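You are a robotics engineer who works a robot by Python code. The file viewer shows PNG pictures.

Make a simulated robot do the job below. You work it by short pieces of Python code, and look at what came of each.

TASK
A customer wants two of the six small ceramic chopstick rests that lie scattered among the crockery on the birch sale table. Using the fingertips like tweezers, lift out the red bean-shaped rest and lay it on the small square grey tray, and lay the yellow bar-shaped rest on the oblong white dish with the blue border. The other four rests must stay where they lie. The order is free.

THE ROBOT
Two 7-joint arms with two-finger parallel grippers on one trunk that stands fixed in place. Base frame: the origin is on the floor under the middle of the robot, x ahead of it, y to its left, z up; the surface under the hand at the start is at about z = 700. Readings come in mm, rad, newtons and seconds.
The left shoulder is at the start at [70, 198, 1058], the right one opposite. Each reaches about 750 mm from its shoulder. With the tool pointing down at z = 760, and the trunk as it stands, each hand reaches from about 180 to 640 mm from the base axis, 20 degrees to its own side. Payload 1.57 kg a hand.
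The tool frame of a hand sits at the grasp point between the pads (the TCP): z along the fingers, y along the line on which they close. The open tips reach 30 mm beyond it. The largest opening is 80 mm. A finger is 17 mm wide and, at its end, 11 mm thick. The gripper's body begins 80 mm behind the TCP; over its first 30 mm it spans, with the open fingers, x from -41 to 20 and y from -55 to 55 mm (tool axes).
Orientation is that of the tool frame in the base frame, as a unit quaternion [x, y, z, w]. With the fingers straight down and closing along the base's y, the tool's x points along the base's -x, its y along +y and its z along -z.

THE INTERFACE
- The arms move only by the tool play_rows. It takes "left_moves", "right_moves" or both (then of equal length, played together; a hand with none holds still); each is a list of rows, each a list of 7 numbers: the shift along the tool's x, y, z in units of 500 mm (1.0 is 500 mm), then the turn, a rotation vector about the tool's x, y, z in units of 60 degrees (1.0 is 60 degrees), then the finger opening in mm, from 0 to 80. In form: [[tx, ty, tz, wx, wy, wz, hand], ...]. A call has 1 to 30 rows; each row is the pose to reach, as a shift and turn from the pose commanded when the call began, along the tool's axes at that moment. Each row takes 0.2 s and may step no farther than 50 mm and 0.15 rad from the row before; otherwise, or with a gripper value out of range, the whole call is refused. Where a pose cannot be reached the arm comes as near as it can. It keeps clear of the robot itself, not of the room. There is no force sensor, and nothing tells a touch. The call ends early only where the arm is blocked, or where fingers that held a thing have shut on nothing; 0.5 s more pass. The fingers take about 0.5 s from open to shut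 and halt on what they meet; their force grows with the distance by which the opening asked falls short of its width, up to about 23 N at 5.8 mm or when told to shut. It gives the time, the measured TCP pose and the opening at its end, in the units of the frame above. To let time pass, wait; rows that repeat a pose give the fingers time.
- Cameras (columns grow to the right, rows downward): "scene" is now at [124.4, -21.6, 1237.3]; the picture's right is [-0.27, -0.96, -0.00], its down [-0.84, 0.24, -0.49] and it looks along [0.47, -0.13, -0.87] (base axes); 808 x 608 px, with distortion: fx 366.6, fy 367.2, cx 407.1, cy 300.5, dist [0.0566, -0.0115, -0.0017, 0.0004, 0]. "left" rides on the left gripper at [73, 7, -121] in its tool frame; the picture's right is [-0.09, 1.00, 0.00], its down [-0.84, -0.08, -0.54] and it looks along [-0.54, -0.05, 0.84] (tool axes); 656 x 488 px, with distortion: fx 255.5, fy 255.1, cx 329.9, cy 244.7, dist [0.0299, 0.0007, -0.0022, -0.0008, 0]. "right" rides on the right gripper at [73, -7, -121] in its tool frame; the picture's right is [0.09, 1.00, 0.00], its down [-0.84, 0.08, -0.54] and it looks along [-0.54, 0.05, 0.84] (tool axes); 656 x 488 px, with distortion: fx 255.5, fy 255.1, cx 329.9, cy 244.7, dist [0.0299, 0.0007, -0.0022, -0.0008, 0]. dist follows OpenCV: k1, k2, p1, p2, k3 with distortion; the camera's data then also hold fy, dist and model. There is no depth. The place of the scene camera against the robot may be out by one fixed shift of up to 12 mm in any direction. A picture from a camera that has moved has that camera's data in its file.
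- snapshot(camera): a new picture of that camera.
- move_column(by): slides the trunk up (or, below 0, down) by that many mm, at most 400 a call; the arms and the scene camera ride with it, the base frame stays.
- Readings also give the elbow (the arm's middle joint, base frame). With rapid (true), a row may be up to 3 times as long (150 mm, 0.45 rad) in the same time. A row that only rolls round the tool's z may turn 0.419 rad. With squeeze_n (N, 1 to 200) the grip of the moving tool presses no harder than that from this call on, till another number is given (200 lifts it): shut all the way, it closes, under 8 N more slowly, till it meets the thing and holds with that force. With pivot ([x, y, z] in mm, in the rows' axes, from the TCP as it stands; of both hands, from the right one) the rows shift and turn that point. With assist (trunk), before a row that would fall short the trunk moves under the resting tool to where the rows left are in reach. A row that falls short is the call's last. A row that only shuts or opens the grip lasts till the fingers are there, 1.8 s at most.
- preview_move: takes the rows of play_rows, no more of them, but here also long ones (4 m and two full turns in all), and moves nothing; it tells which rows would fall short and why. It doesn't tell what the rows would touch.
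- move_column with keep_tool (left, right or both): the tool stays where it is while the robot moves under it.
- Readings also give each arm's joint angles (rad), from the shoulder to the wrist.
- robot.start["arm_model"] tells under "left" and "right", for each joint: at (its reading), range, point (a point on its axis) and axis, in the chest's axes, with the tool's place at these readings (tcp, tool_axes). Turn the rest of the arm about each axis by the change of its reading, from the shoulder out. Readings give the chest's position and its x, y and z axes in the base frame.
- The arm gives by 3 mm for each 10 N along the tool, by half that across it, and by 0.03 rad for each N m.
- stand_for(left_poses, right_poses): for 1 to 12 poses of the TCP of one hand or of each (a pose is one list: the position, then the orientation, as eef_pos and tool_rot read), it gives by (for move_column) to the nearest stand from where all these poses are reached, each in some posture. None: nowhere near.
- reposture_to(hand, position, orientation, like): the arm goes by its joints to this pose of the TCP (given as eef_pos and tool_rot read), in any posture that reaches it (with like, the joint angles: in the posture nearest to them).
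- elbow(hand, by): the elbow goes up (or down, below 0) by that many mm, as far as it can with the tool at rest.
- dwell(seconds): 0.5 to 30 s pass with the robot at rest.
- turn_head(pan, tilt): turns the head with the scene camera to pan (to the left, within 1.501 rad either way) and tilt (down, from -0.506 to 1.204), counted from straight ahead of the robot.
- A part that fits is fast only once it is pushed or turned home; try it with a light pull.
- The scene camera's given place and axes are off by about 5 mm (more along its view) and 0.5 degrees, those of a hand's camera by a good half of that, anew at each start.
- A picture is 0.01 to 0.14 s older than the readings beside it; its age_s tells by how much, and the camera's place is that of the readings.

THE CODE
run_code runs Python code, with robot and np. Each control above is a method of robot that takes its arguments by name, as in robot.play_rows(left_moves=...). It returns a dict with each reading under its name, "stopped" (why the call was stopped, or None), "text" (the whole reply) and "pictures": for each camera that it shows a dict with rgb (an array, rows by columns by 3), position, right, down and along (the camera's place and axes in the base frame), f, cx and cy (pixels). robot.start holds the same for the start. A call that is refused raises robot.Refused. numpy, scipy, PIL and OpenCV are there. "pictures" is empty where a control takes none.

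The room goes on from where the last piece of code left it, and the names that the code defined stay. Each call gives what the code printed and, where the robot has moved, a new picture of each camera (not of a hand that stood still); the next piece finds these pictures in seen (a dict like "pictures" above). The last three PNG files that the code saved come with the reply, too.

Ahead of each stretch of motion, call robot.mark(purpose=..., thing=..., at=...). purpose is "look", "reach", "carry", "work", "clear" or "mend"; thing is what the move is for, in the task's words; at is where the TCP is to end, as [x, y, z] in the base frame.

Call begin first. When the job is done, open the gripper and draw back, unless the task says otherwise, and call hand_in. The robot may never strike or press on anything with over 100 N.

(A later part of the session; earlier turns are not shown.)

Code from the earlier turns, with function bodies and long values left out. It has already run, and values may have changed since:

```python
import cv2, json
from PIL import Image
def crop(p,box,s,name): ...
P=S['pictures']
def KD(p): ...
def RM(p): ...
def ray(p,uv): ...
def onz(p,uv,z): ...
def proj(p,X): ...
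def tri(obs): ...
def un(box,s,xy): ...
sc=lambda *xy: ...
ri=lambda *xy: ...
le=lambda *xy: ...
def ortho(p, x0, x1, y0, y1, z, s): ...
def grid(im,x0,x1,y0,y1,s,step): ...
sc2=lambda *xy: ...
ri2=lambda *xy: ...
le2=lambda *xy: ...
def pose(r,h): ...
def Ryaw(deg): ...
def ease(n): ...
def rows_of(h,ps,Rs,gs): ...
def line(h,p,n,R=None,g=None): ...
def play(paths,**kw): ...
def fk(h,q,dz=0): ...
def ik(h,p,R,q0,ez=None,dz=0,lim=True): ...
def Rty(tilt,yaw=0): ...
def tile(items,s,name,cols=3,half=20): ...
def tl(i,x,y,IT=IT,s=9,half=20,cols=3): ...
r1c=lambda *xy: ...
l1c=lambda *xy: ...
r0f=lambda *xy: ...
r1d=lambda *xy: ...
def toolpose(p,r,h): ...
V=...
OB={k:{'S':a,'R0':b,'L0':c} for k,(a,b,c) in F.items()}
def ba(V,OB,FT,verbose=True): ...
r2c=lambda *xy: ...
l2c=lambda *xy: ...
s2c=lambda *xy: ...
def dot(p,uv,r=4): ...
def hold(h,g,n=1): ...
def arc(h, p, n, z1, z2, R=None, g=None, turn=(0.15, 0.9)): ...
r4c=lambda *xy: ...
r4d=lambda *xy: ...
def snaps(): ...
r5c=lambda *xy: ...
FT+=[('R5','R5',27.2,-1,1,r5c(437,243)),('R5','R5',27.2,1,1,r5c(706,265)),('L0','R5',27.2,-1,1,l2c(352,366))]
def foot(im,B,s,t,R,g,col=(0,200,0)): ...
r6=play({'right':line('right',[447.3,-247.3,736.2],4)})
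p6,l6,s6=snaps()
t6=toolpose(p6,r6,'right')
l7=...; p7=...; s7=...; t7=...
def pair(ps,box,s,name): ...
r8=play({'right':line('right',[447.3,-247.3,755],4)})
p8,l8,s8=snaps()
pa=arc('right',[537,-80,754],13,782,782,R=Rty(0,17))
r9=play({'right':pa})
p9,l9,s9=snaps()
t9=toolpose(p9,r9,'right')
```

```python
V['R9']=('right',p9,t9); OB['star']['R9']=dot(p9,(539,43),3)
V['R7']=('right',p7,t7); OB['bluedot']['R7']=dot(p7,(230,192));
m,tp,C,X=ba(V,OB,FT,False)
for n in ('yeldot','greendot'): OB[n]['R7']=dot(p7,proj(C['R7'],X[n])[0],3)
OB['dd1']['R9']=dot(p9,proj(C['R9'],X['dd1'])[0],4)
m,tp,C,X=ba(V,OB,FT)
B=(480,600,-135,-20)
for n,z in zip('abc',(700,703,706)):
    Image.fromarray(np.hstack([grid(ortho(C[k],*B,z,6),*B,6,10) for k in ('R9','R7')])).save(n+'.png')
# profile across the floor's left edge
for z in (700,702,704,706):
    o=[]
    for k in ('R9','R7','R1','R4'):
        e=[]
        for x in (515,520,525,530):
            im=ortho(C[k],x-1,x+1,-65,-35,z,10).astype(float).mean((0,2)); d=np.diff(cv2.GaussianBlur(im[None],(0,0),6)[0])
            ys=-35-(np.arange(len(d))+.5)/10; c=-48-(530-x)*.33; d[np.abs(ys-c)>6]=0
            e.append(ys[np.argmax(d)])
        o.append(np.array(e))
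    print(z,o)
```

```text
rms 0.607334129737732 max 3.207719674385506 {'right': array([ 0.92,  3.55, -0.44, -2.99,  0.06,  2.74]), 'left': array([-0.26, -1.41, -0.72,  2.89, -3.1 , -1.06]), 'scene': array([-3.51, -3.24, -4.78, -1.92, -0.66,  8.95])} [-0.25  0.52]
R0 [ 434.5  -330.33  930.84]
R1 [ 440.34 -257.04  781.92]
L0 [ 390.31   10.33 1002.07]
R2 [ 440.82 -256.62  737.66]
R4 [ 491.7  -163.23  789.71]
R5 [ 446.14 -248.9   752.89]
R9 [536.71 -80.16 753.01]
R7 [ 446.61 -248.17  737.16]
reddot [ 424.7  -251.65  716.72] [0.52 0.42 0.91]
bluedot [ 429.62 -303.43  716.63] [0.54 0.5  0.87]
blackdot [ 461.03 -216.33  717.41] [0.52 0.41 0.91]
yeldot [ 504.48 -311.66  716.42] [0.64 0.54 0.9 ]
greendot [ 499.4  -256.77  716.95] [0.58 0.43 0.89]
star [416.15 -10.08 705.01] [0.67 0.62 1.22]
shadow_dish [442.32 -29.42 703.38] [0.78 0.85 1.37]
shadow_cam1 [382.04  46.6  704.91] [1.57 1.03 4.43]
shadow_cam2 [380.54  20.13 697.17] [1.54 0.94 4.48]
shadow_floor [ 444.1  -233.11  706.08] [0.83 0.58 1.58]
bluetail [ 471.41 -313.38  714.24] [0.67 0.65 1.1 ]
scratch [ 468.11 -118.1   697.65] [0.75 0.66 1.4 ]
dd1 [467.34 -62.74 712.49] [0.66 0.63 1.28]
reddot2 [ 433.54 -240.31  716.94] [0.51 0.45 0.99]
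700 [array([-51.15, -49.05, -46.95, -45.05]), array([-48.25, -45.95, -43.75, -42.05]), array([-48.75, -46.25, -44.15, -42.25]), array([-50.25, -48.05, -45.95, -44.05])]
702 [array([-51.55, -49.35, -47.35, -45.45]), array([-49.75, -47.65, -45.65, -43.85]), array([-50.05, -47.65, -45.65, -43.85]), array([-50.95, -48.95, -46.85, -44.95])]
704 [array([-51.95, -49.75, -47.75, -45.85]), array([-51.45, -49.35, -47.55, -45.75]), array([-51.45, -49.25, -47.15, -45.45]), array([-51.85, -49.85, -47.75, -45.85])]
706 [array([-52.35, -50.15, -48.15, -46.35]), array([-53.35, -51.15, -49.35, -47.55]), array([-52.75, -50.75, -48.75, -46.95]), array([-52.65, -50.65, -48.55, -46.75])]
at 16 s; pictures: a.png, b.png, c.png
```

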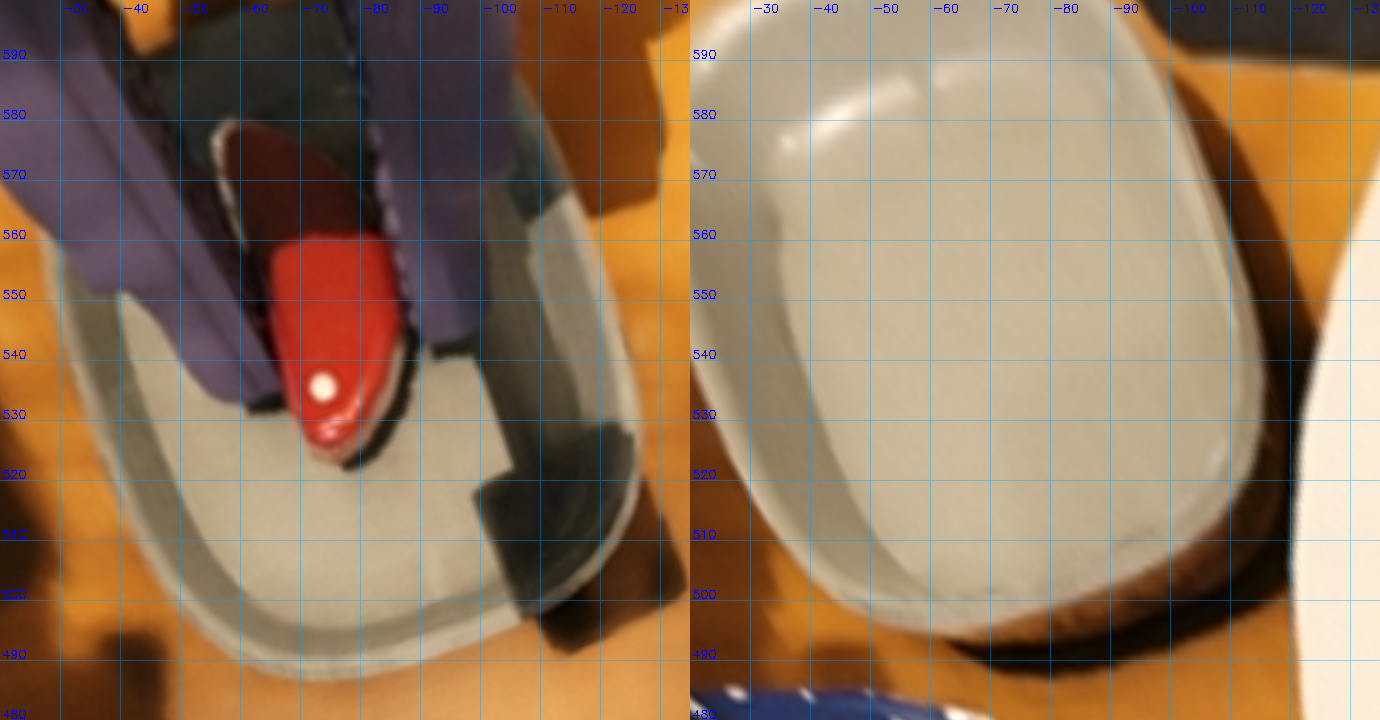

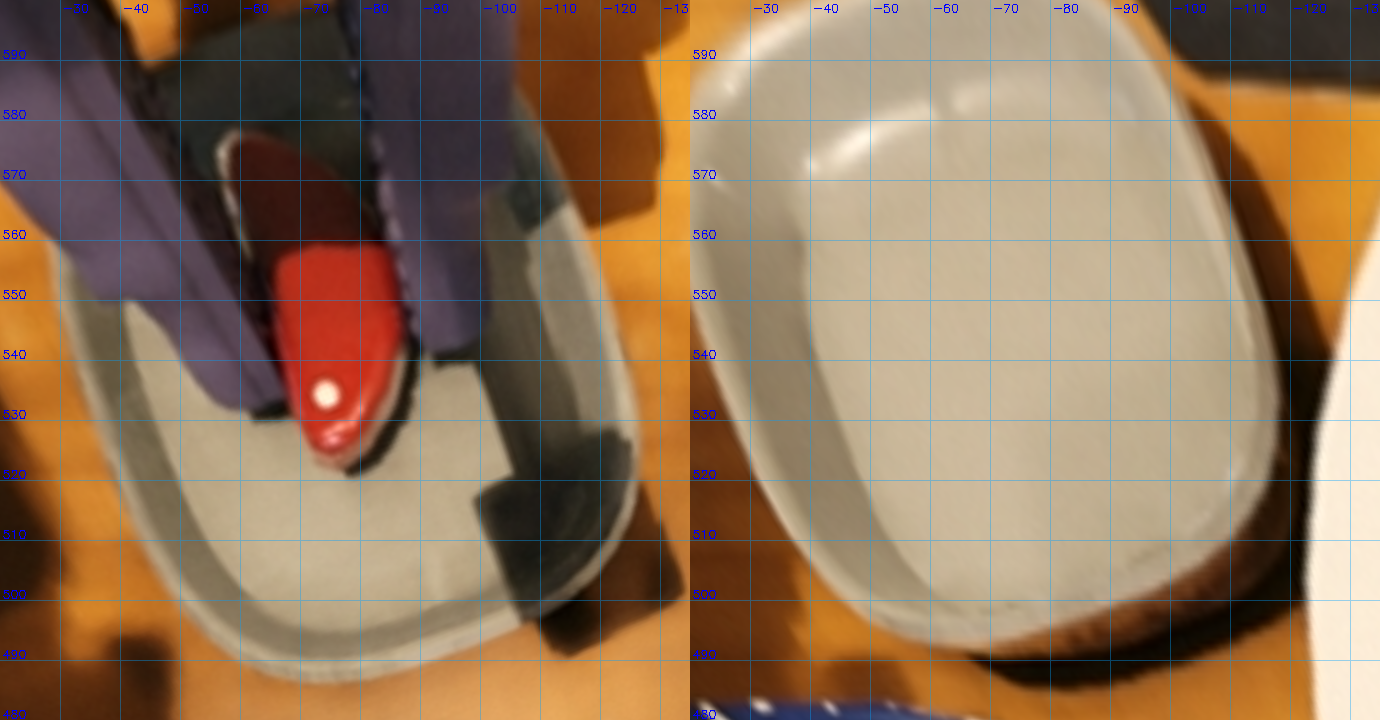

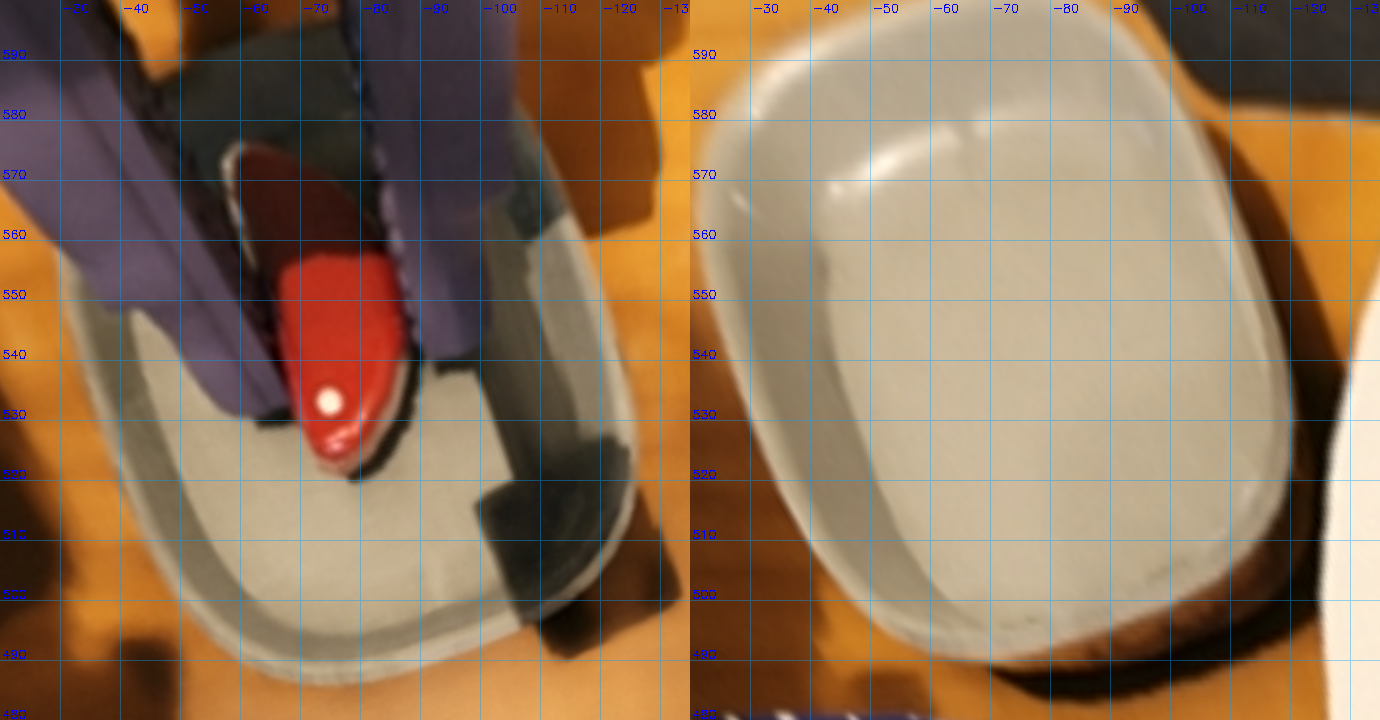

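```python
robot.mark(purpose='carry',thing='red bean-shaped rest',at=[537,-80,735])
r10=play({'right':line('right',[537,-80,735.8],4)})
p10,l10,s10=snaps(); t10=toolpose(p10,r10,'right'); print('red dot',dot(p10,(336,203),7))
if r10['stopped'] is None:
    robot.mark(purpose='clear',thing='red bean-shaped rest',at=[537,-80,735])
    r11=play({'right':hold('right',31)})
    p11,l11,s11=snaps(); t11=toolpose(p11,r11,'right'); print('red dot',dot(p11,(336,203),7))
    pair([p10,p11],(255,135,400,290),5,'a.png'); pair([s10,s11],(335,200,415,275),8,'c.png')
```

```text
right cmd [537.  -80.  735.8] got [537.0, -79.6, 738.0] [-0.148, 0.989, 0.001, 0.002] gap 19.4 q [1.176, 0.3, -1.173, 0.88, -2.035, 1.525, -2.925] elbow [300.2, -249.6, 972.1]
t 17.5 stopped None chest [2.0, -0.5, 1056.4] []
right read [537.  -79.6 738. ] from cam [535.62 -81.08 737.93] [ 1.73 -0.33  0.97]
red dot [334.13 200.79]
right cmd [537.  -80.  735.8] got [537.0, -79.3, 738.0] [-0.148, 0.989, 0.001, 0.001] gap 31.4 q [1.178, 0.3, -1.173, 0.878, -2.033, 1.525, -2.927] elbow [299.9, -246.3, 970.7]
t 18.3 stopped None chest [2.1, -0.3, 1056.4] []
right read [537.  -79.3 738. ] from cam [535.   -79.88 736.38] [-0.04 -1.34 -0.52]
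red dot [333.81 200.61]
at 18 s; pictures: scene, right, a.png, c.png
```

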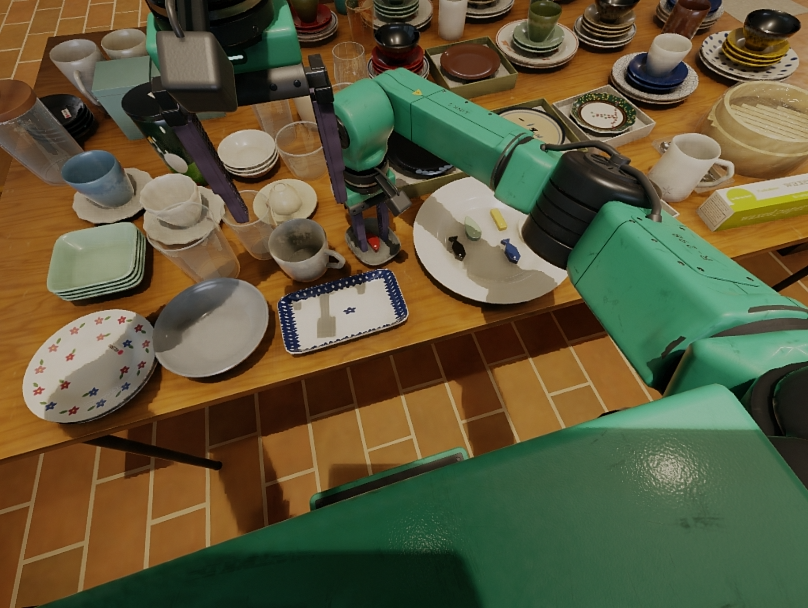

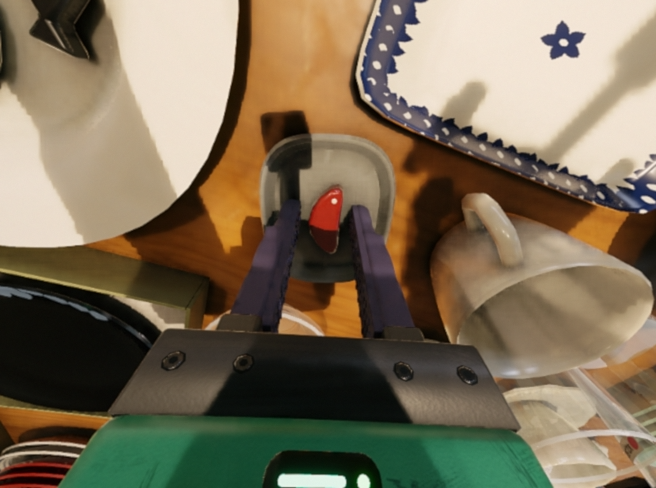

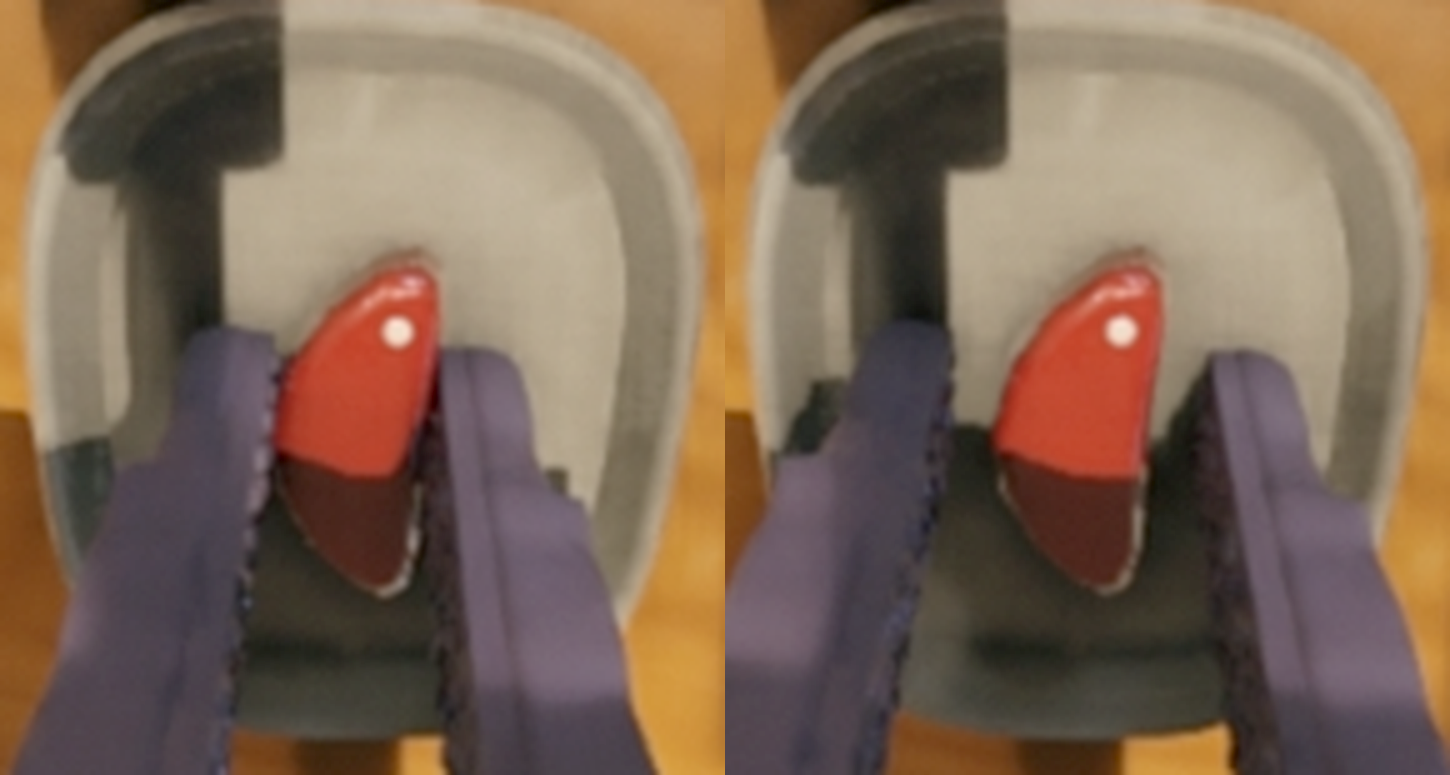

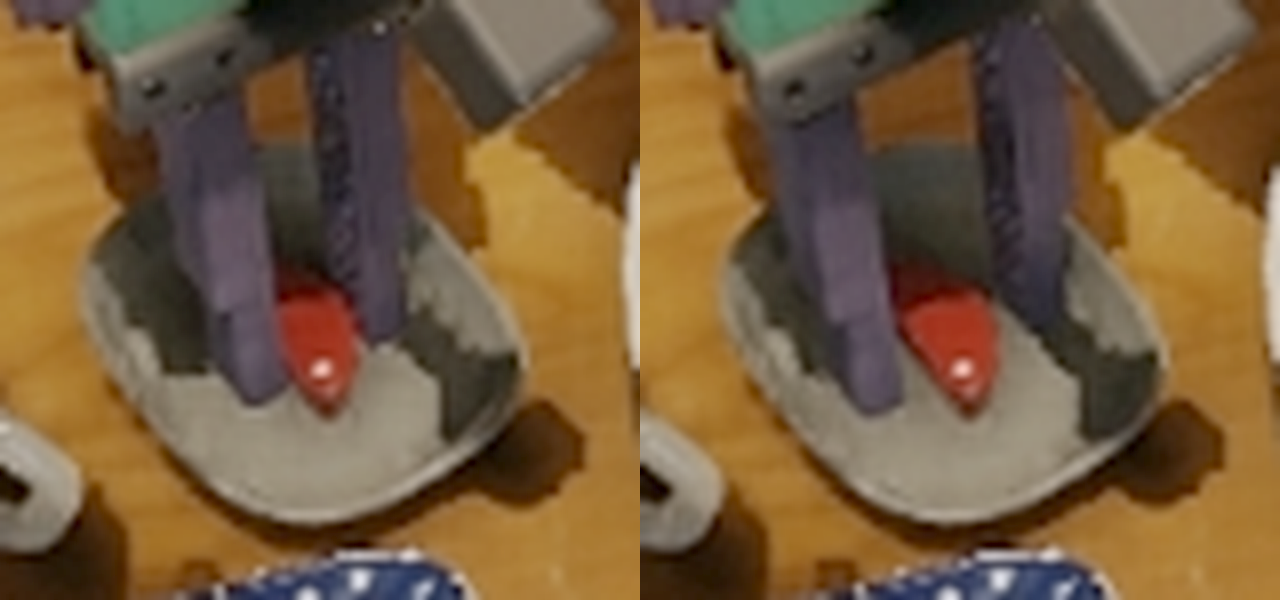

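```python
n=13
pr=arc('right',[516,-314,758],n,795,790,R=Rty(8,0),g=31,turn=(.08,.8))
pl=line('left',[391.7,180,1002.6],n)
print(np.array(pr[0]))
pv=robot.preview_move(right_moves=rows_of('right',*pr),left_moves=rows_of('left',*pl))['text']; print(pv)
if pv.startswith('every'):
    robot.mark(purpose='reach',thing='yellow bar-shaped rest',at=[516,-314,739])
    r12=play({'right':pr,'left':pl})
    p12,l12,s12=snaps(); t12=toolpose(p12,r12,'right')
    crop(p12,(230,120,410,300),6,'a.png')
```

```text
[[ 537.    -80.01  740.56]
 [ 536.94  -80.72  753.79]
 [ 536.19  -89.03  771.74]
 [ 534.15 -111.79  782.69]
 [ 531.55 -140.74  787.4 ]
 [ 528.71 -172.34  789.31]
 [ 525.8  -204.77  789.6 ]
 [ 522.96 -236.42  788.66]
 [ 520.34 -265.7   786.51]
 [ 518.07 -290.89  782.61]
 [ 516.43 -309.2   774.73]
 [ 516.01 -313.93  762.76]
 [ 516.   -314.    758.  ]]
every row is in reach
right cmd [ 516. -314.  758.] got [516.2, -314.3, 758.1] [-0.001, 0.998, 0.001, 0.07] gap 31.4 q [1.002, 0.991, -1.009, 1.25, -1.901, 1.401, -2.965] elbow [210.2, -393.7, 985.5]
left cmd [ 391.7  180.  1002.6] got [390.5, 181.8, 1003.6] [0.0, 1.0, 0.001, -0.001] gap 79.9 q [1.902, 0.991, -1.468, 1.723, -1.323, 1.913, -2.358] elbow [220.1, 395.1, 1113.4]
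t 22.1 stopped None chest [1.9, -0.4, 1056.7] []
right read [ 516.2 -314.3  758.1] from cam [ 515.36 -314.5   757.54] [-1.68  0.61 -4.13]
at 22 s; pictures: scene, right, left, a.png
```

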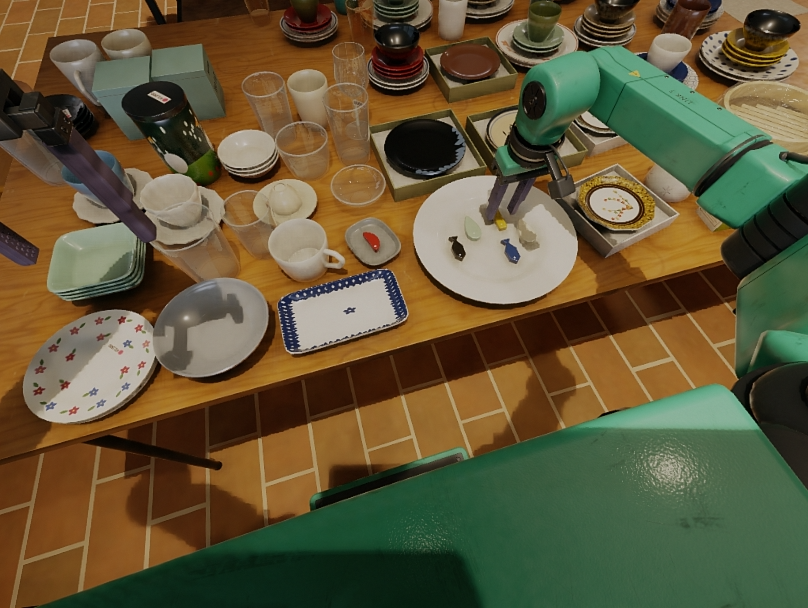

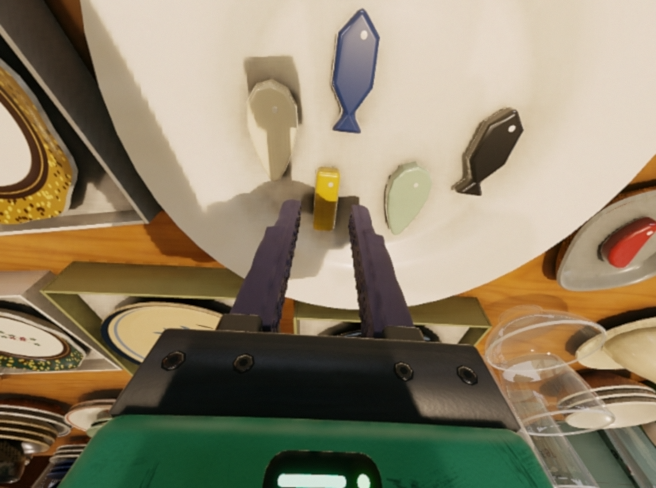

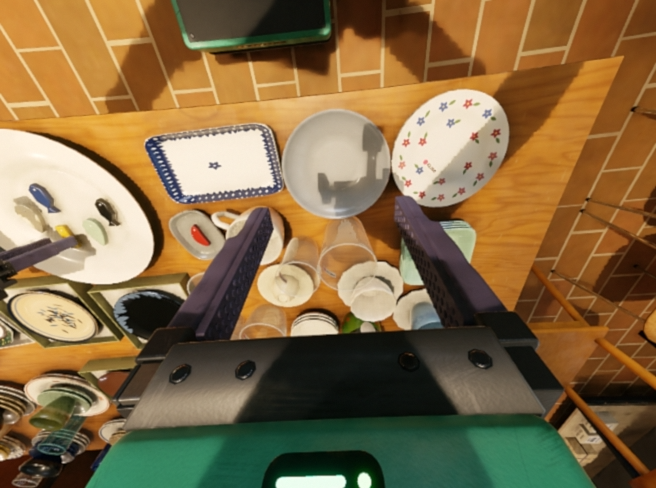

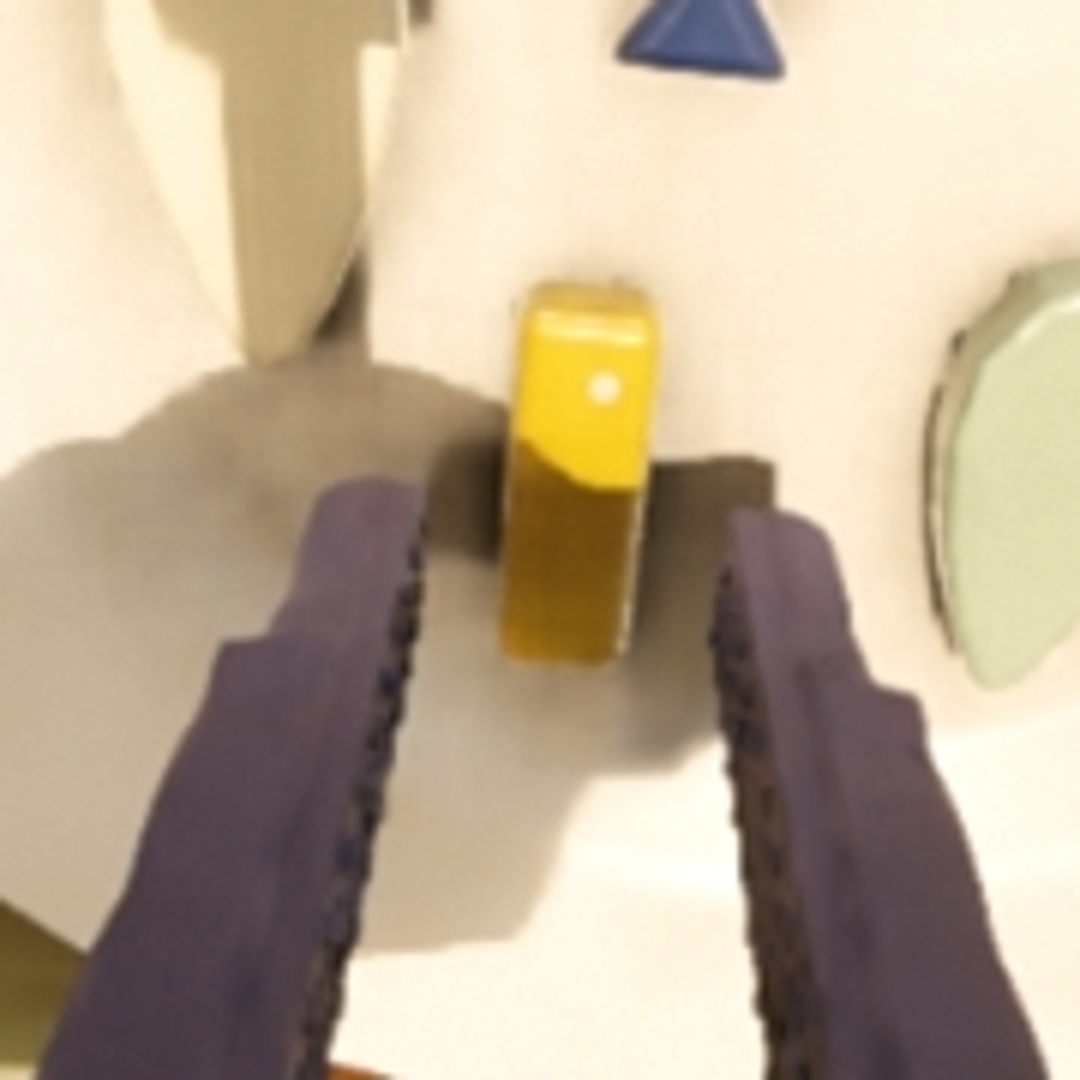

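```python
V['R12']=('right',p12,t12)
OB['yeldot']['R12']=dot(p12,un((230,120),6,(603,387)));OB['bluedot']['R12']=dot(p12,(364,35),6);OB['blackdot']['R12']=dot(p12,(512,128),5)
m,tp,C,X=ba(V,OB,FT)
B=(470,570,-370,-260)
Image.fromarray(foot(grid(ortho(C['R12'],*B,714,9),*B,9,10),B,9,*tp['R12'],31.3)).save('a.png')
print(robot.preview_move(right_moves=rows_of('right',*line('right',[516,-314,738],4)))['text'])
```

```text
rms 0.6085467885769332 max 2.9777683412618217 {'right': array([ 1.05,  3.53, -0.52, -3.46,  0.14,  2.35]), 'left': array([-0.2 , -1.37, -0.79,  2.68, -3.32, -1.06]), 'scene': array([-3.72, -3.14, -4.73, -1.53, -0.51,  9.06])} [-0.25  0.54]
R0 [ 434.51 -330.49  930.88]
R1 [ 440.38 -257.18  781.96]
L0 [ 390.32   10.35 1002.09]
R2 [ 440.86 -256.78  737.71]
R4 [ 491.77 -163.29  789.76]
R5 [ 446.16 -249.04  752.91]
R9 [536.81 -80.15 753.  ]
R7 [ 446.59 -248.28  737.21]
R12 [ 515.54 -313.77  757.63]
reddot [ 424.74 -251.8   716.73] [0.51 0.41 0.9 ]
bluedot [ 429.64 -303.64  716.61] [0.51 0.45 0.83]
blackdot [ 461.24 -216.44  717.37] [0.51 0.39 0.83]
yeldot [ 504.43 -311.72  716.63] [0.6  0.48 0.85]
greendot [ 499.47 -256.91  717.01] [0.57 0.41 0.86]
star [416.18 -10.12 705.05] [0.67 0.61 1.21]
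shadow_dish [442.35 -29.48 703.43] [0.78 0.85 1.36]
shadow_cam1 [382.1   46.58 704.9 ] [1.57 1.03 4.43]
shadow_cam2 [380.6   20.09 697.16] [1.54 0.94 4.48]
shadow_floor [ 444.15 -233.24  706.1 ] [0.82 0.57 1.58]
bluetail [ 471.46 -313.55  714.3 ] [0.65 0.63 1.08]
scratch [ 468.17 -118.17  697.69] [0.76 0.66 1.39]
dd1 [467.38 -62.78 712.54] [0.66 0.62 1.27]
reddot2 [ 433.57 -240.45  716.9 ] [0.5  0.43 0.98]
every row is in reach
at 22 s; pictures: scene, a.png
```

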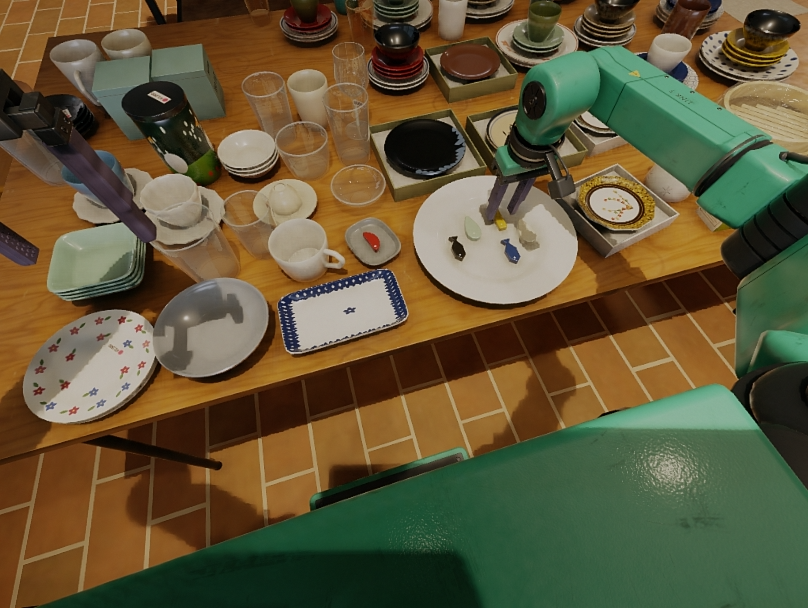

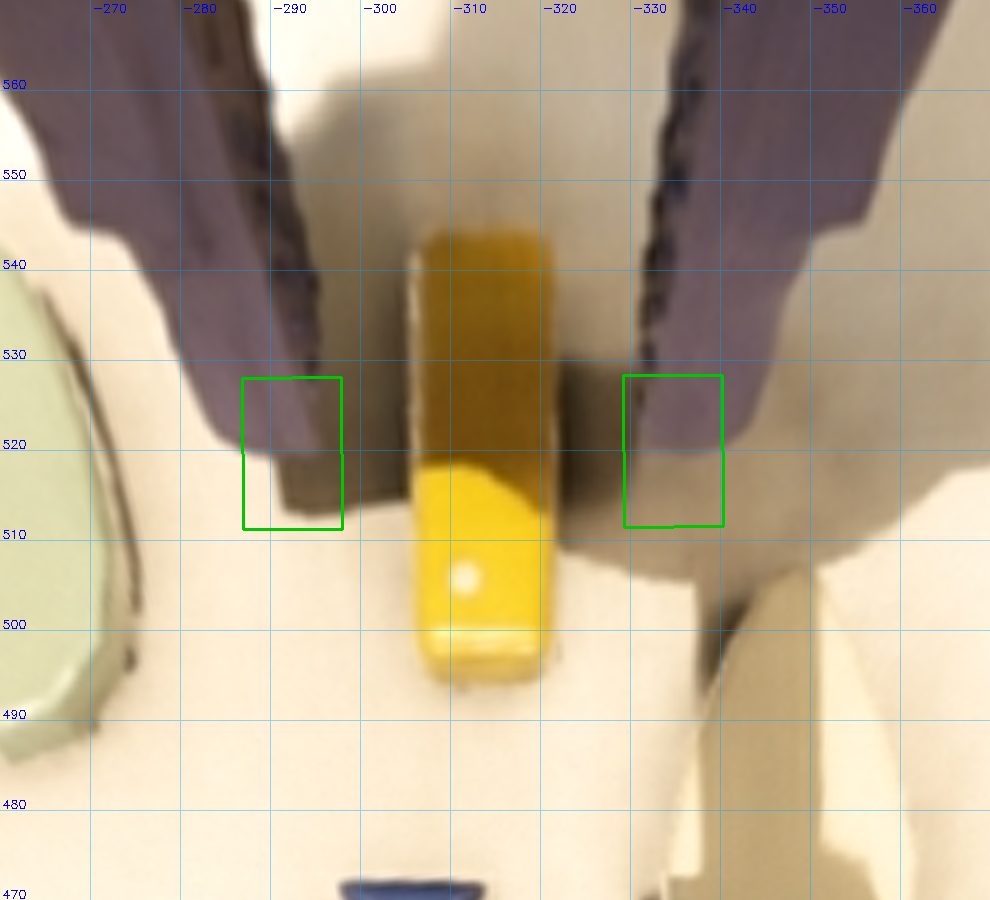

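```python
robot.mark(purpose='reach',thing='yellow bar-shaped rest',at=[516,-314,738])
r13=play({'right':line('right',[516.3,-314,738],4)})
p13,_,_=snaps(); t13=toolpose(p13,r13,'right')
if r13['stopped'] is None and t13[0][2]<740:
    r14=play({'right':hold('right',0)},squeeze_n=16)
    p14,_,s14=snaps(); t14=toolpose(p14,r14,'right'); print(dot(p14,(331,198),9))
    if 12<r14['right_finger_gap']<17:
        robot.mark(purpose='carry',thing='yellow bar-shaped rest',at=[412,-12,738])
        r15=play({'right':line('right',[516.3,-314,757],4)})
        p15,_,s15=snaps(); t15=toolpose(p15,r15,'right'); print(dot(p15,(331,198),9))
        pair([p13,p14,p15],(285,165,375,275),5,'a.png'); pair([s14,s15],(460,185,540,250),8,'b.png')
```

```text
right cmd [ 516.3 -314.   738. ] got [517.9, -313.2, 740.4] [-0.001, 0.998, 0.001, 0.07] gap 31.4 q [0.974, 0.974, -1.021, 1.22, -1.908, 1.356, -2.976] elbow [209.5, -391.6, 977.4]
t 23.3 stopped None chest [1.9, -0.4, 1056.7] []
right read [ 517.9 -313.2  740.4] from cam [ 515.07 -314.4   738.91] [ 0.16 -0.32 -3.1 ]
right cmd [ 516.3 -314.   738. ] got [517.5, -313.1, 740.3] [-0.002, 0.997, 0.0, 0.071] gap 15.1 q [0.97, 0.977, -1.021, 1.225, -1.909, 1.353, -2.972] elbow [209.5, -391.6, 977.4]
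t 24.4 stopped None chest [1.8, -0.4, 1056.7] []
right read [ 517.5 -313.1  740.3] from cam [ 515.77 -313.82  737.99] [-1.35  0.9  -1.23]
[331.44 195.36]
right cmd [ 516.3 -314.   757. ] got [518.2, -313.3, 758.7] [-0.002, 0.998, 0.001, 0.071] gap 15.1 q [1.004, 0.99, -1.011, 1.248, -1.901, 1.398, -2.967] elbow [208.9, -393.3, 988.3]
t 25.5 stopped None chest [2.0, -0.4, 1056.7] []
right read [ 518.2 -313.3  758.7] from cam [ 515.41 -313.94  755.96] [-0.4   1.24 -2.08]
[330.81 194.85]
at 26 s; pictures: scene, right, a.png, b.png
```

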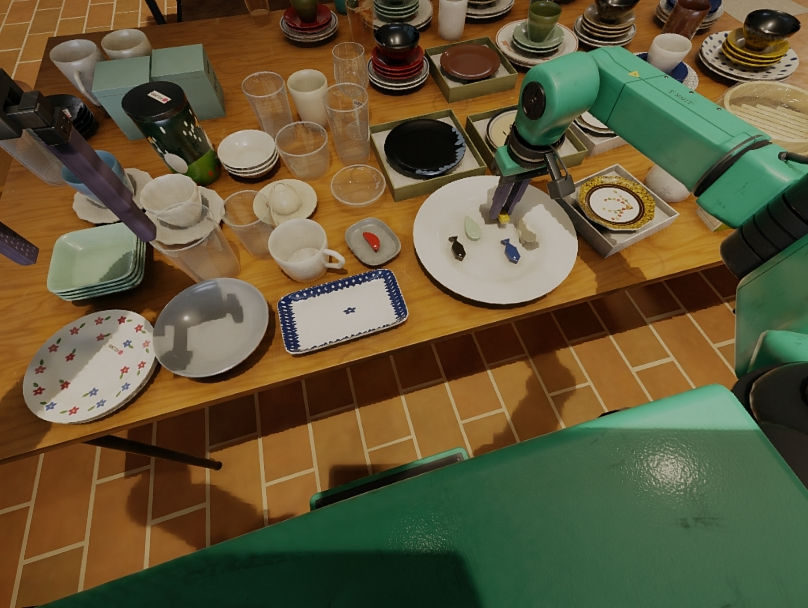

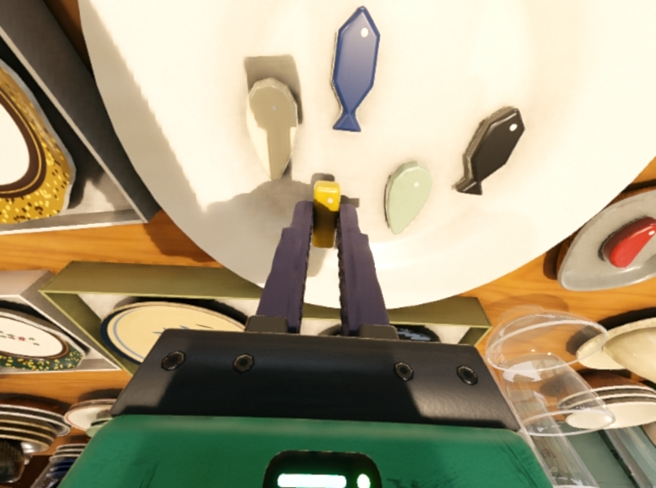

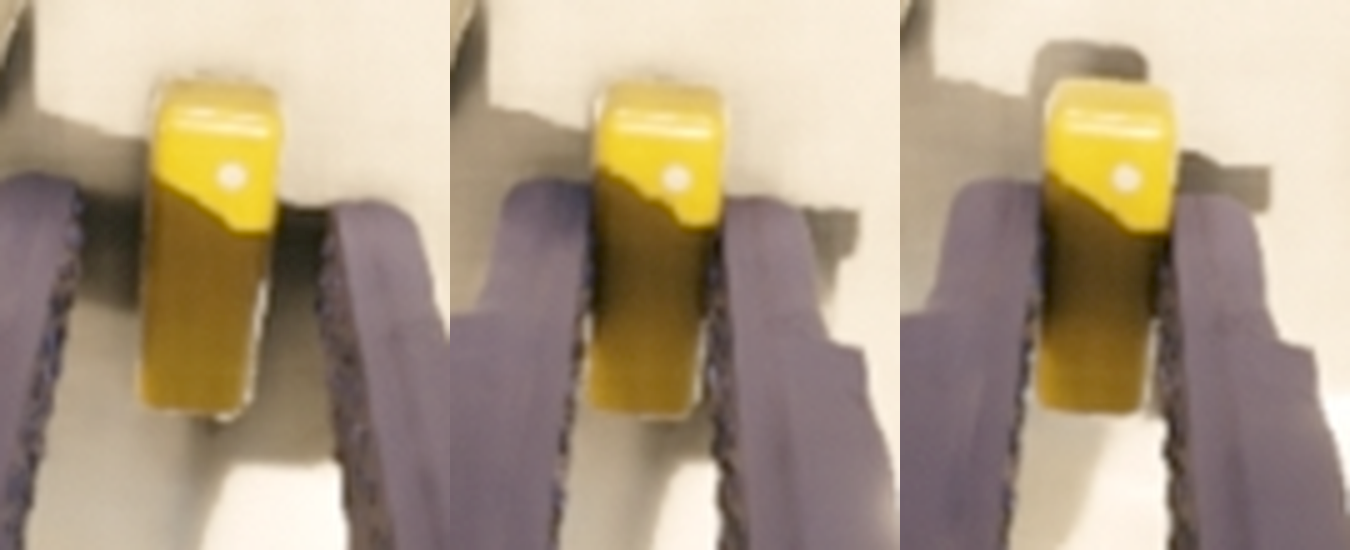

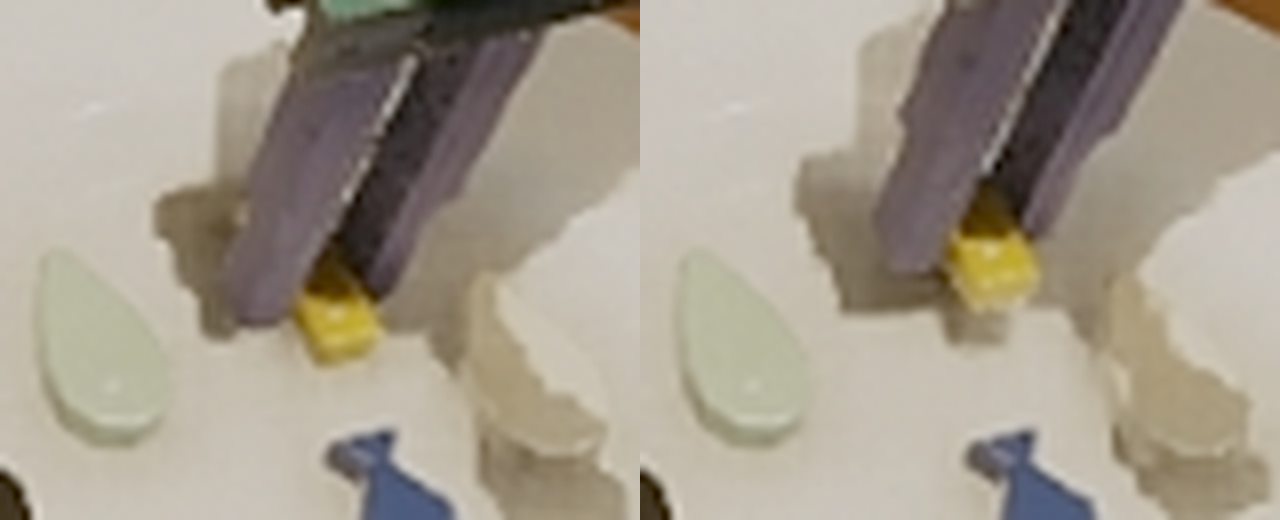

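```python
pa=arc('right',[412,-15,750],17,783,783)
pv=robot.preview_move(right_moves=rows_of('right',*pa))['text']; print(pv); print(np.array(pa[0]))
if pv.startswith('every'):
    robot.mark(purpose='carry',thing='yellow bar-shaped rest',at=[412,-15,738])
    r16=play({'right':pa})
    p16,l16,s16=snaps(); t16=toolpose(p16,r16,'right')
    pair([p15,p16],(275,150,385,275),6,'a.png'); crop(l16,(170,130,260,200),11,'b.png')
```

```text
every row is in reach
[[ 516.28 -313.94  760.41]
 [ 514.98 -310.21  768.88]
 [ 510.39 -297.07  774.38]
 [ 503.99 -278.7   777.32]
 [ 496.29 -256.64  779.13]
 [ 487.62 -231.78  780.27]
 [ 478.25 -204.93  780.92]
 [ 468.47 -176.89  781.17]
 [ 458.55 -148.46  781.03]
 [ 448.78 -120.43  780.49]
 [ 439.41  -93.59  779.48]
 [ 430.75  -68.75  777.85]
 [ 423.08  -46.76  775.27]
 [ 416.76  -28.65  770.98]
 [ 412.72  -17.07  762.72]
 [ 412.01  -15.03  753.41]
 [ 412.    -15.    750.  ]]
right cmd [412. -15. 750.] got [413.1, -14.1, 751.9] [-0.002, 0.998, 0.0, 0.071] gap 15.1 q [1.021, 0.45, -1.208, 1.66, -2.18, 1.634, -2.072] elbow [275.7, -285.8, 941.6]
t 29.8 stopped None chest [3.3, -0.5, 1057.5] []
right read [413.1 -14.1 751.9] from cam [411.8  -15.68 750.62] [-0.03  1.51  0.07]
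at 30 s; pictures: scene, right, a.png, b.png
```

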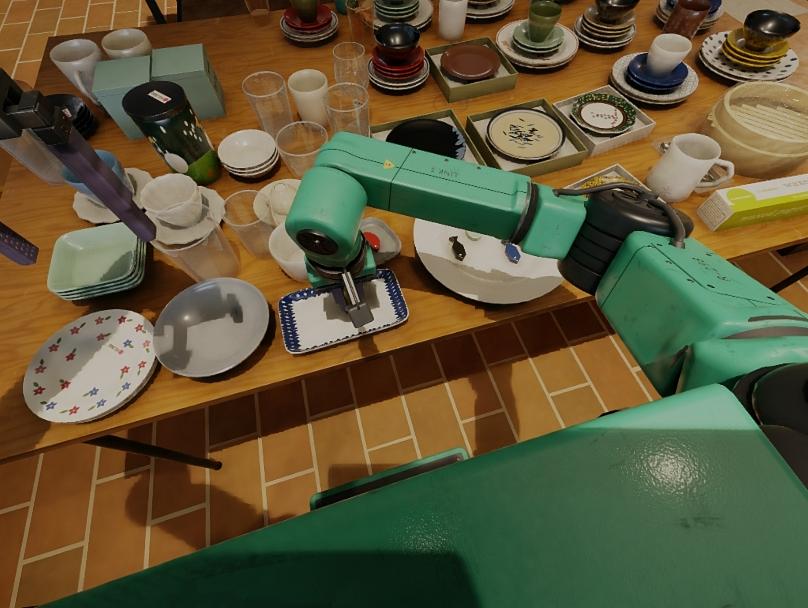

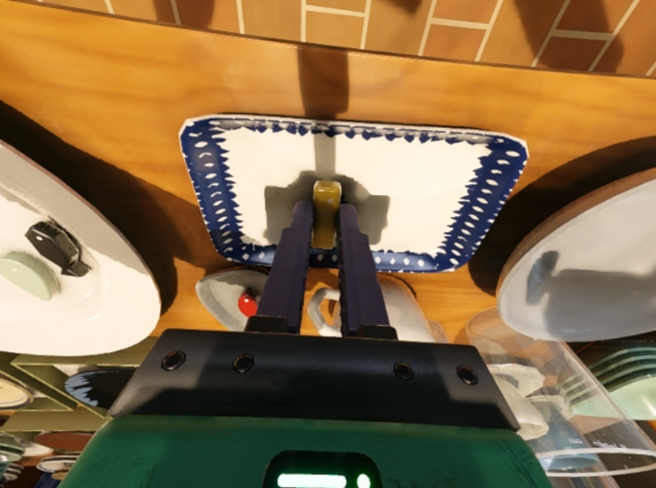

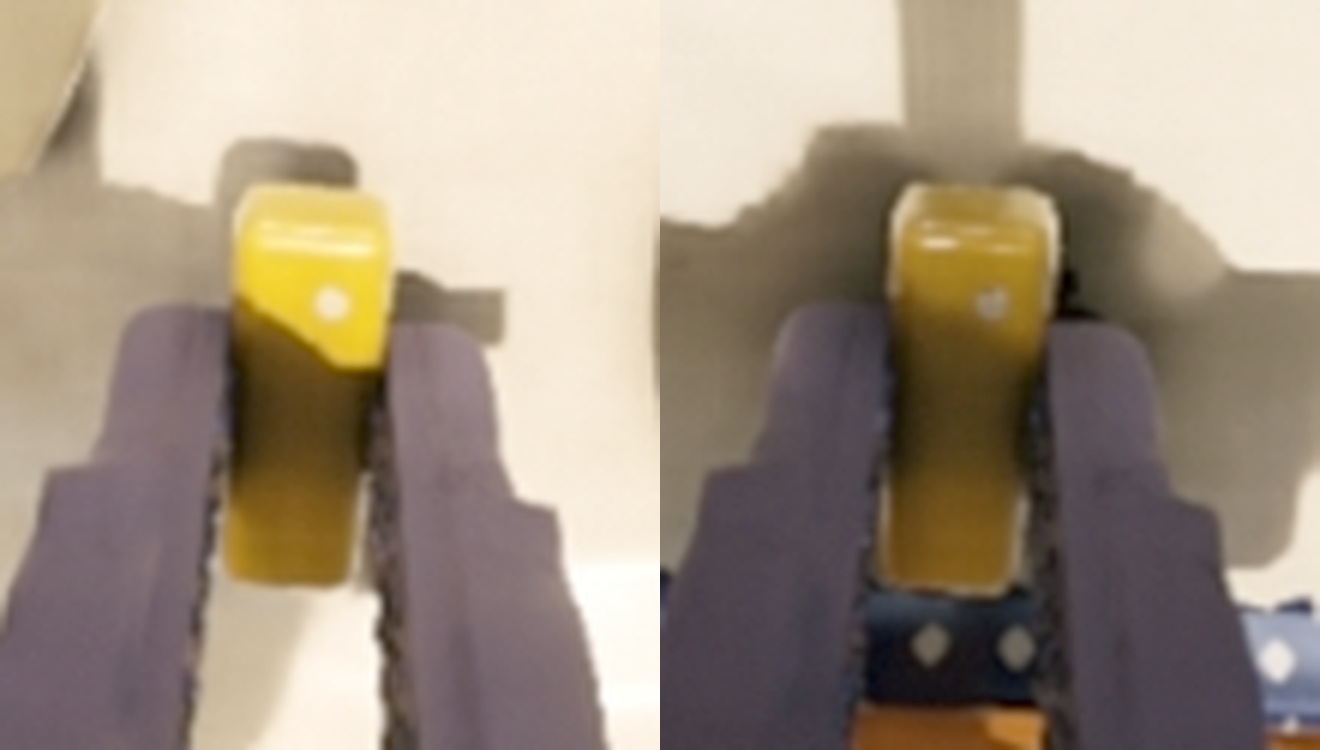

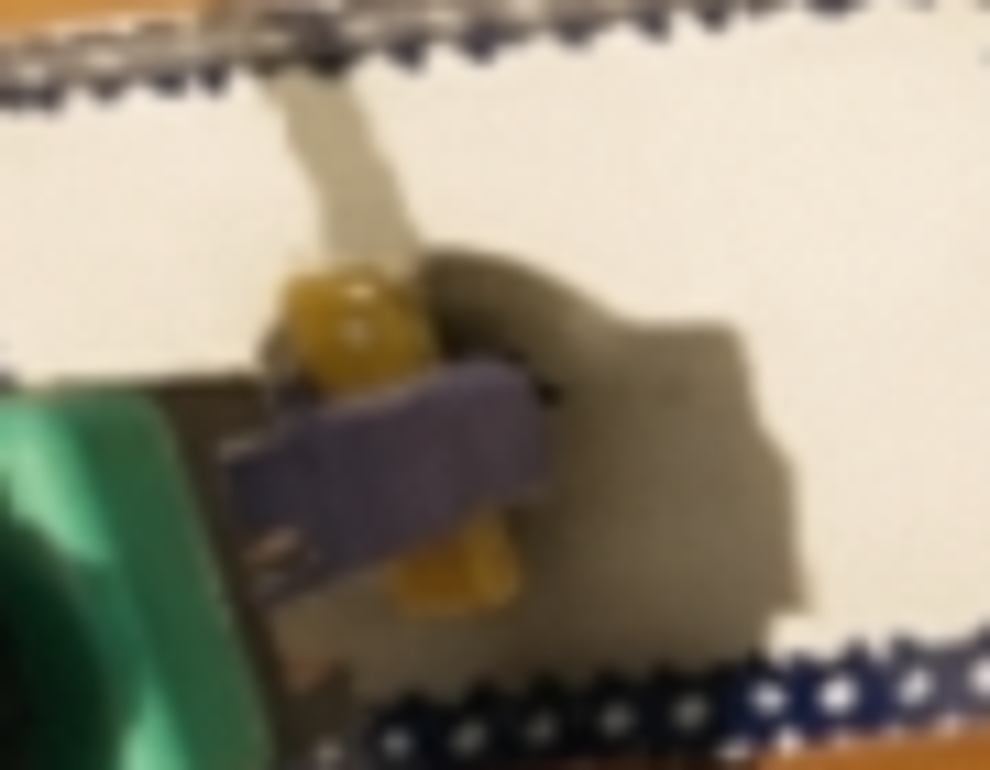

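```python
robot.mark(purpose='carry',thing='yellow bar-shaped rest',at=[412,-15,738])
r17=play({'right':line('right',[412,-15,737],4)})
p17,_,_=snaps(); t17=toolpose(p17,r17,'right')
if r17['stopped'] is None:
    robot.mark(purpose='clear',thing='yellow bar-shaped rest',at=[405,-70,860])
    r18=play({'right':hold('right',32)})
    p18,_,_=snaps()
    pa=arc('right',[405,-70,860],8,790,835,g=80,turn=(.2,.95))
    pv=robot.preview_move(right_moves=rows_of('right',*pa))['text']; print(pv)
    if r18['right_finger_gap']>28 and pv.startswith('every'):
        r19=play({'right':pa})
        p19,l19,s19=snaps()
        pair([p17,p18],(275,150,385,275),6,'a.png')
        pair([P['scene'],s19],(250,140,600,370),2,'b.png')
```

```text
right cmd [412. -15. 737.] got [413.7, -16.0, 739.3] [-0.002, 0.998, 0.0, 0.071] gap 15.1 q [1.004, 0.45, -1.223, 1.646, -2.197, 1.604, -2.075] elbow [275.2, -282.4, 938.6]
t 31.1 stopped None chest [3.0, -0.6, 1057.5] []
right read [413.7 -16.  739.3] from cam [411.02 -16.41 737.8 ] [-1.09 -0.47  0.97]
right cmd [412. -15. 737.] got [411.6, -15.4, 738.7] [-0.002, 0.998, 0.0, 0.069] gap 32.0 q [1.004, 0.452, -1.223, 1.648, -2.196, 1.606, -2.075] elbow [275.2, -282.4, 938.6]
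t 32.0 stopped None chest [3.1, -0.6, 1057.5] []
every row is in reach
right cmd [405. -70. 860.] got [406.8, -71.5, 859.7] [-0.003, 0.998, -0.002, 0.07] gap 80.0 q [1.234, 0.661, -1.121, 1.852, -1.902, 1.801, -2.08] elbow [275.4, -331.7, 999.4]
t 34.1 stopped None chest [3.2, -0.7, 1057.4] []
at 34 s; pictures: scene, right, a.png, b.png
```

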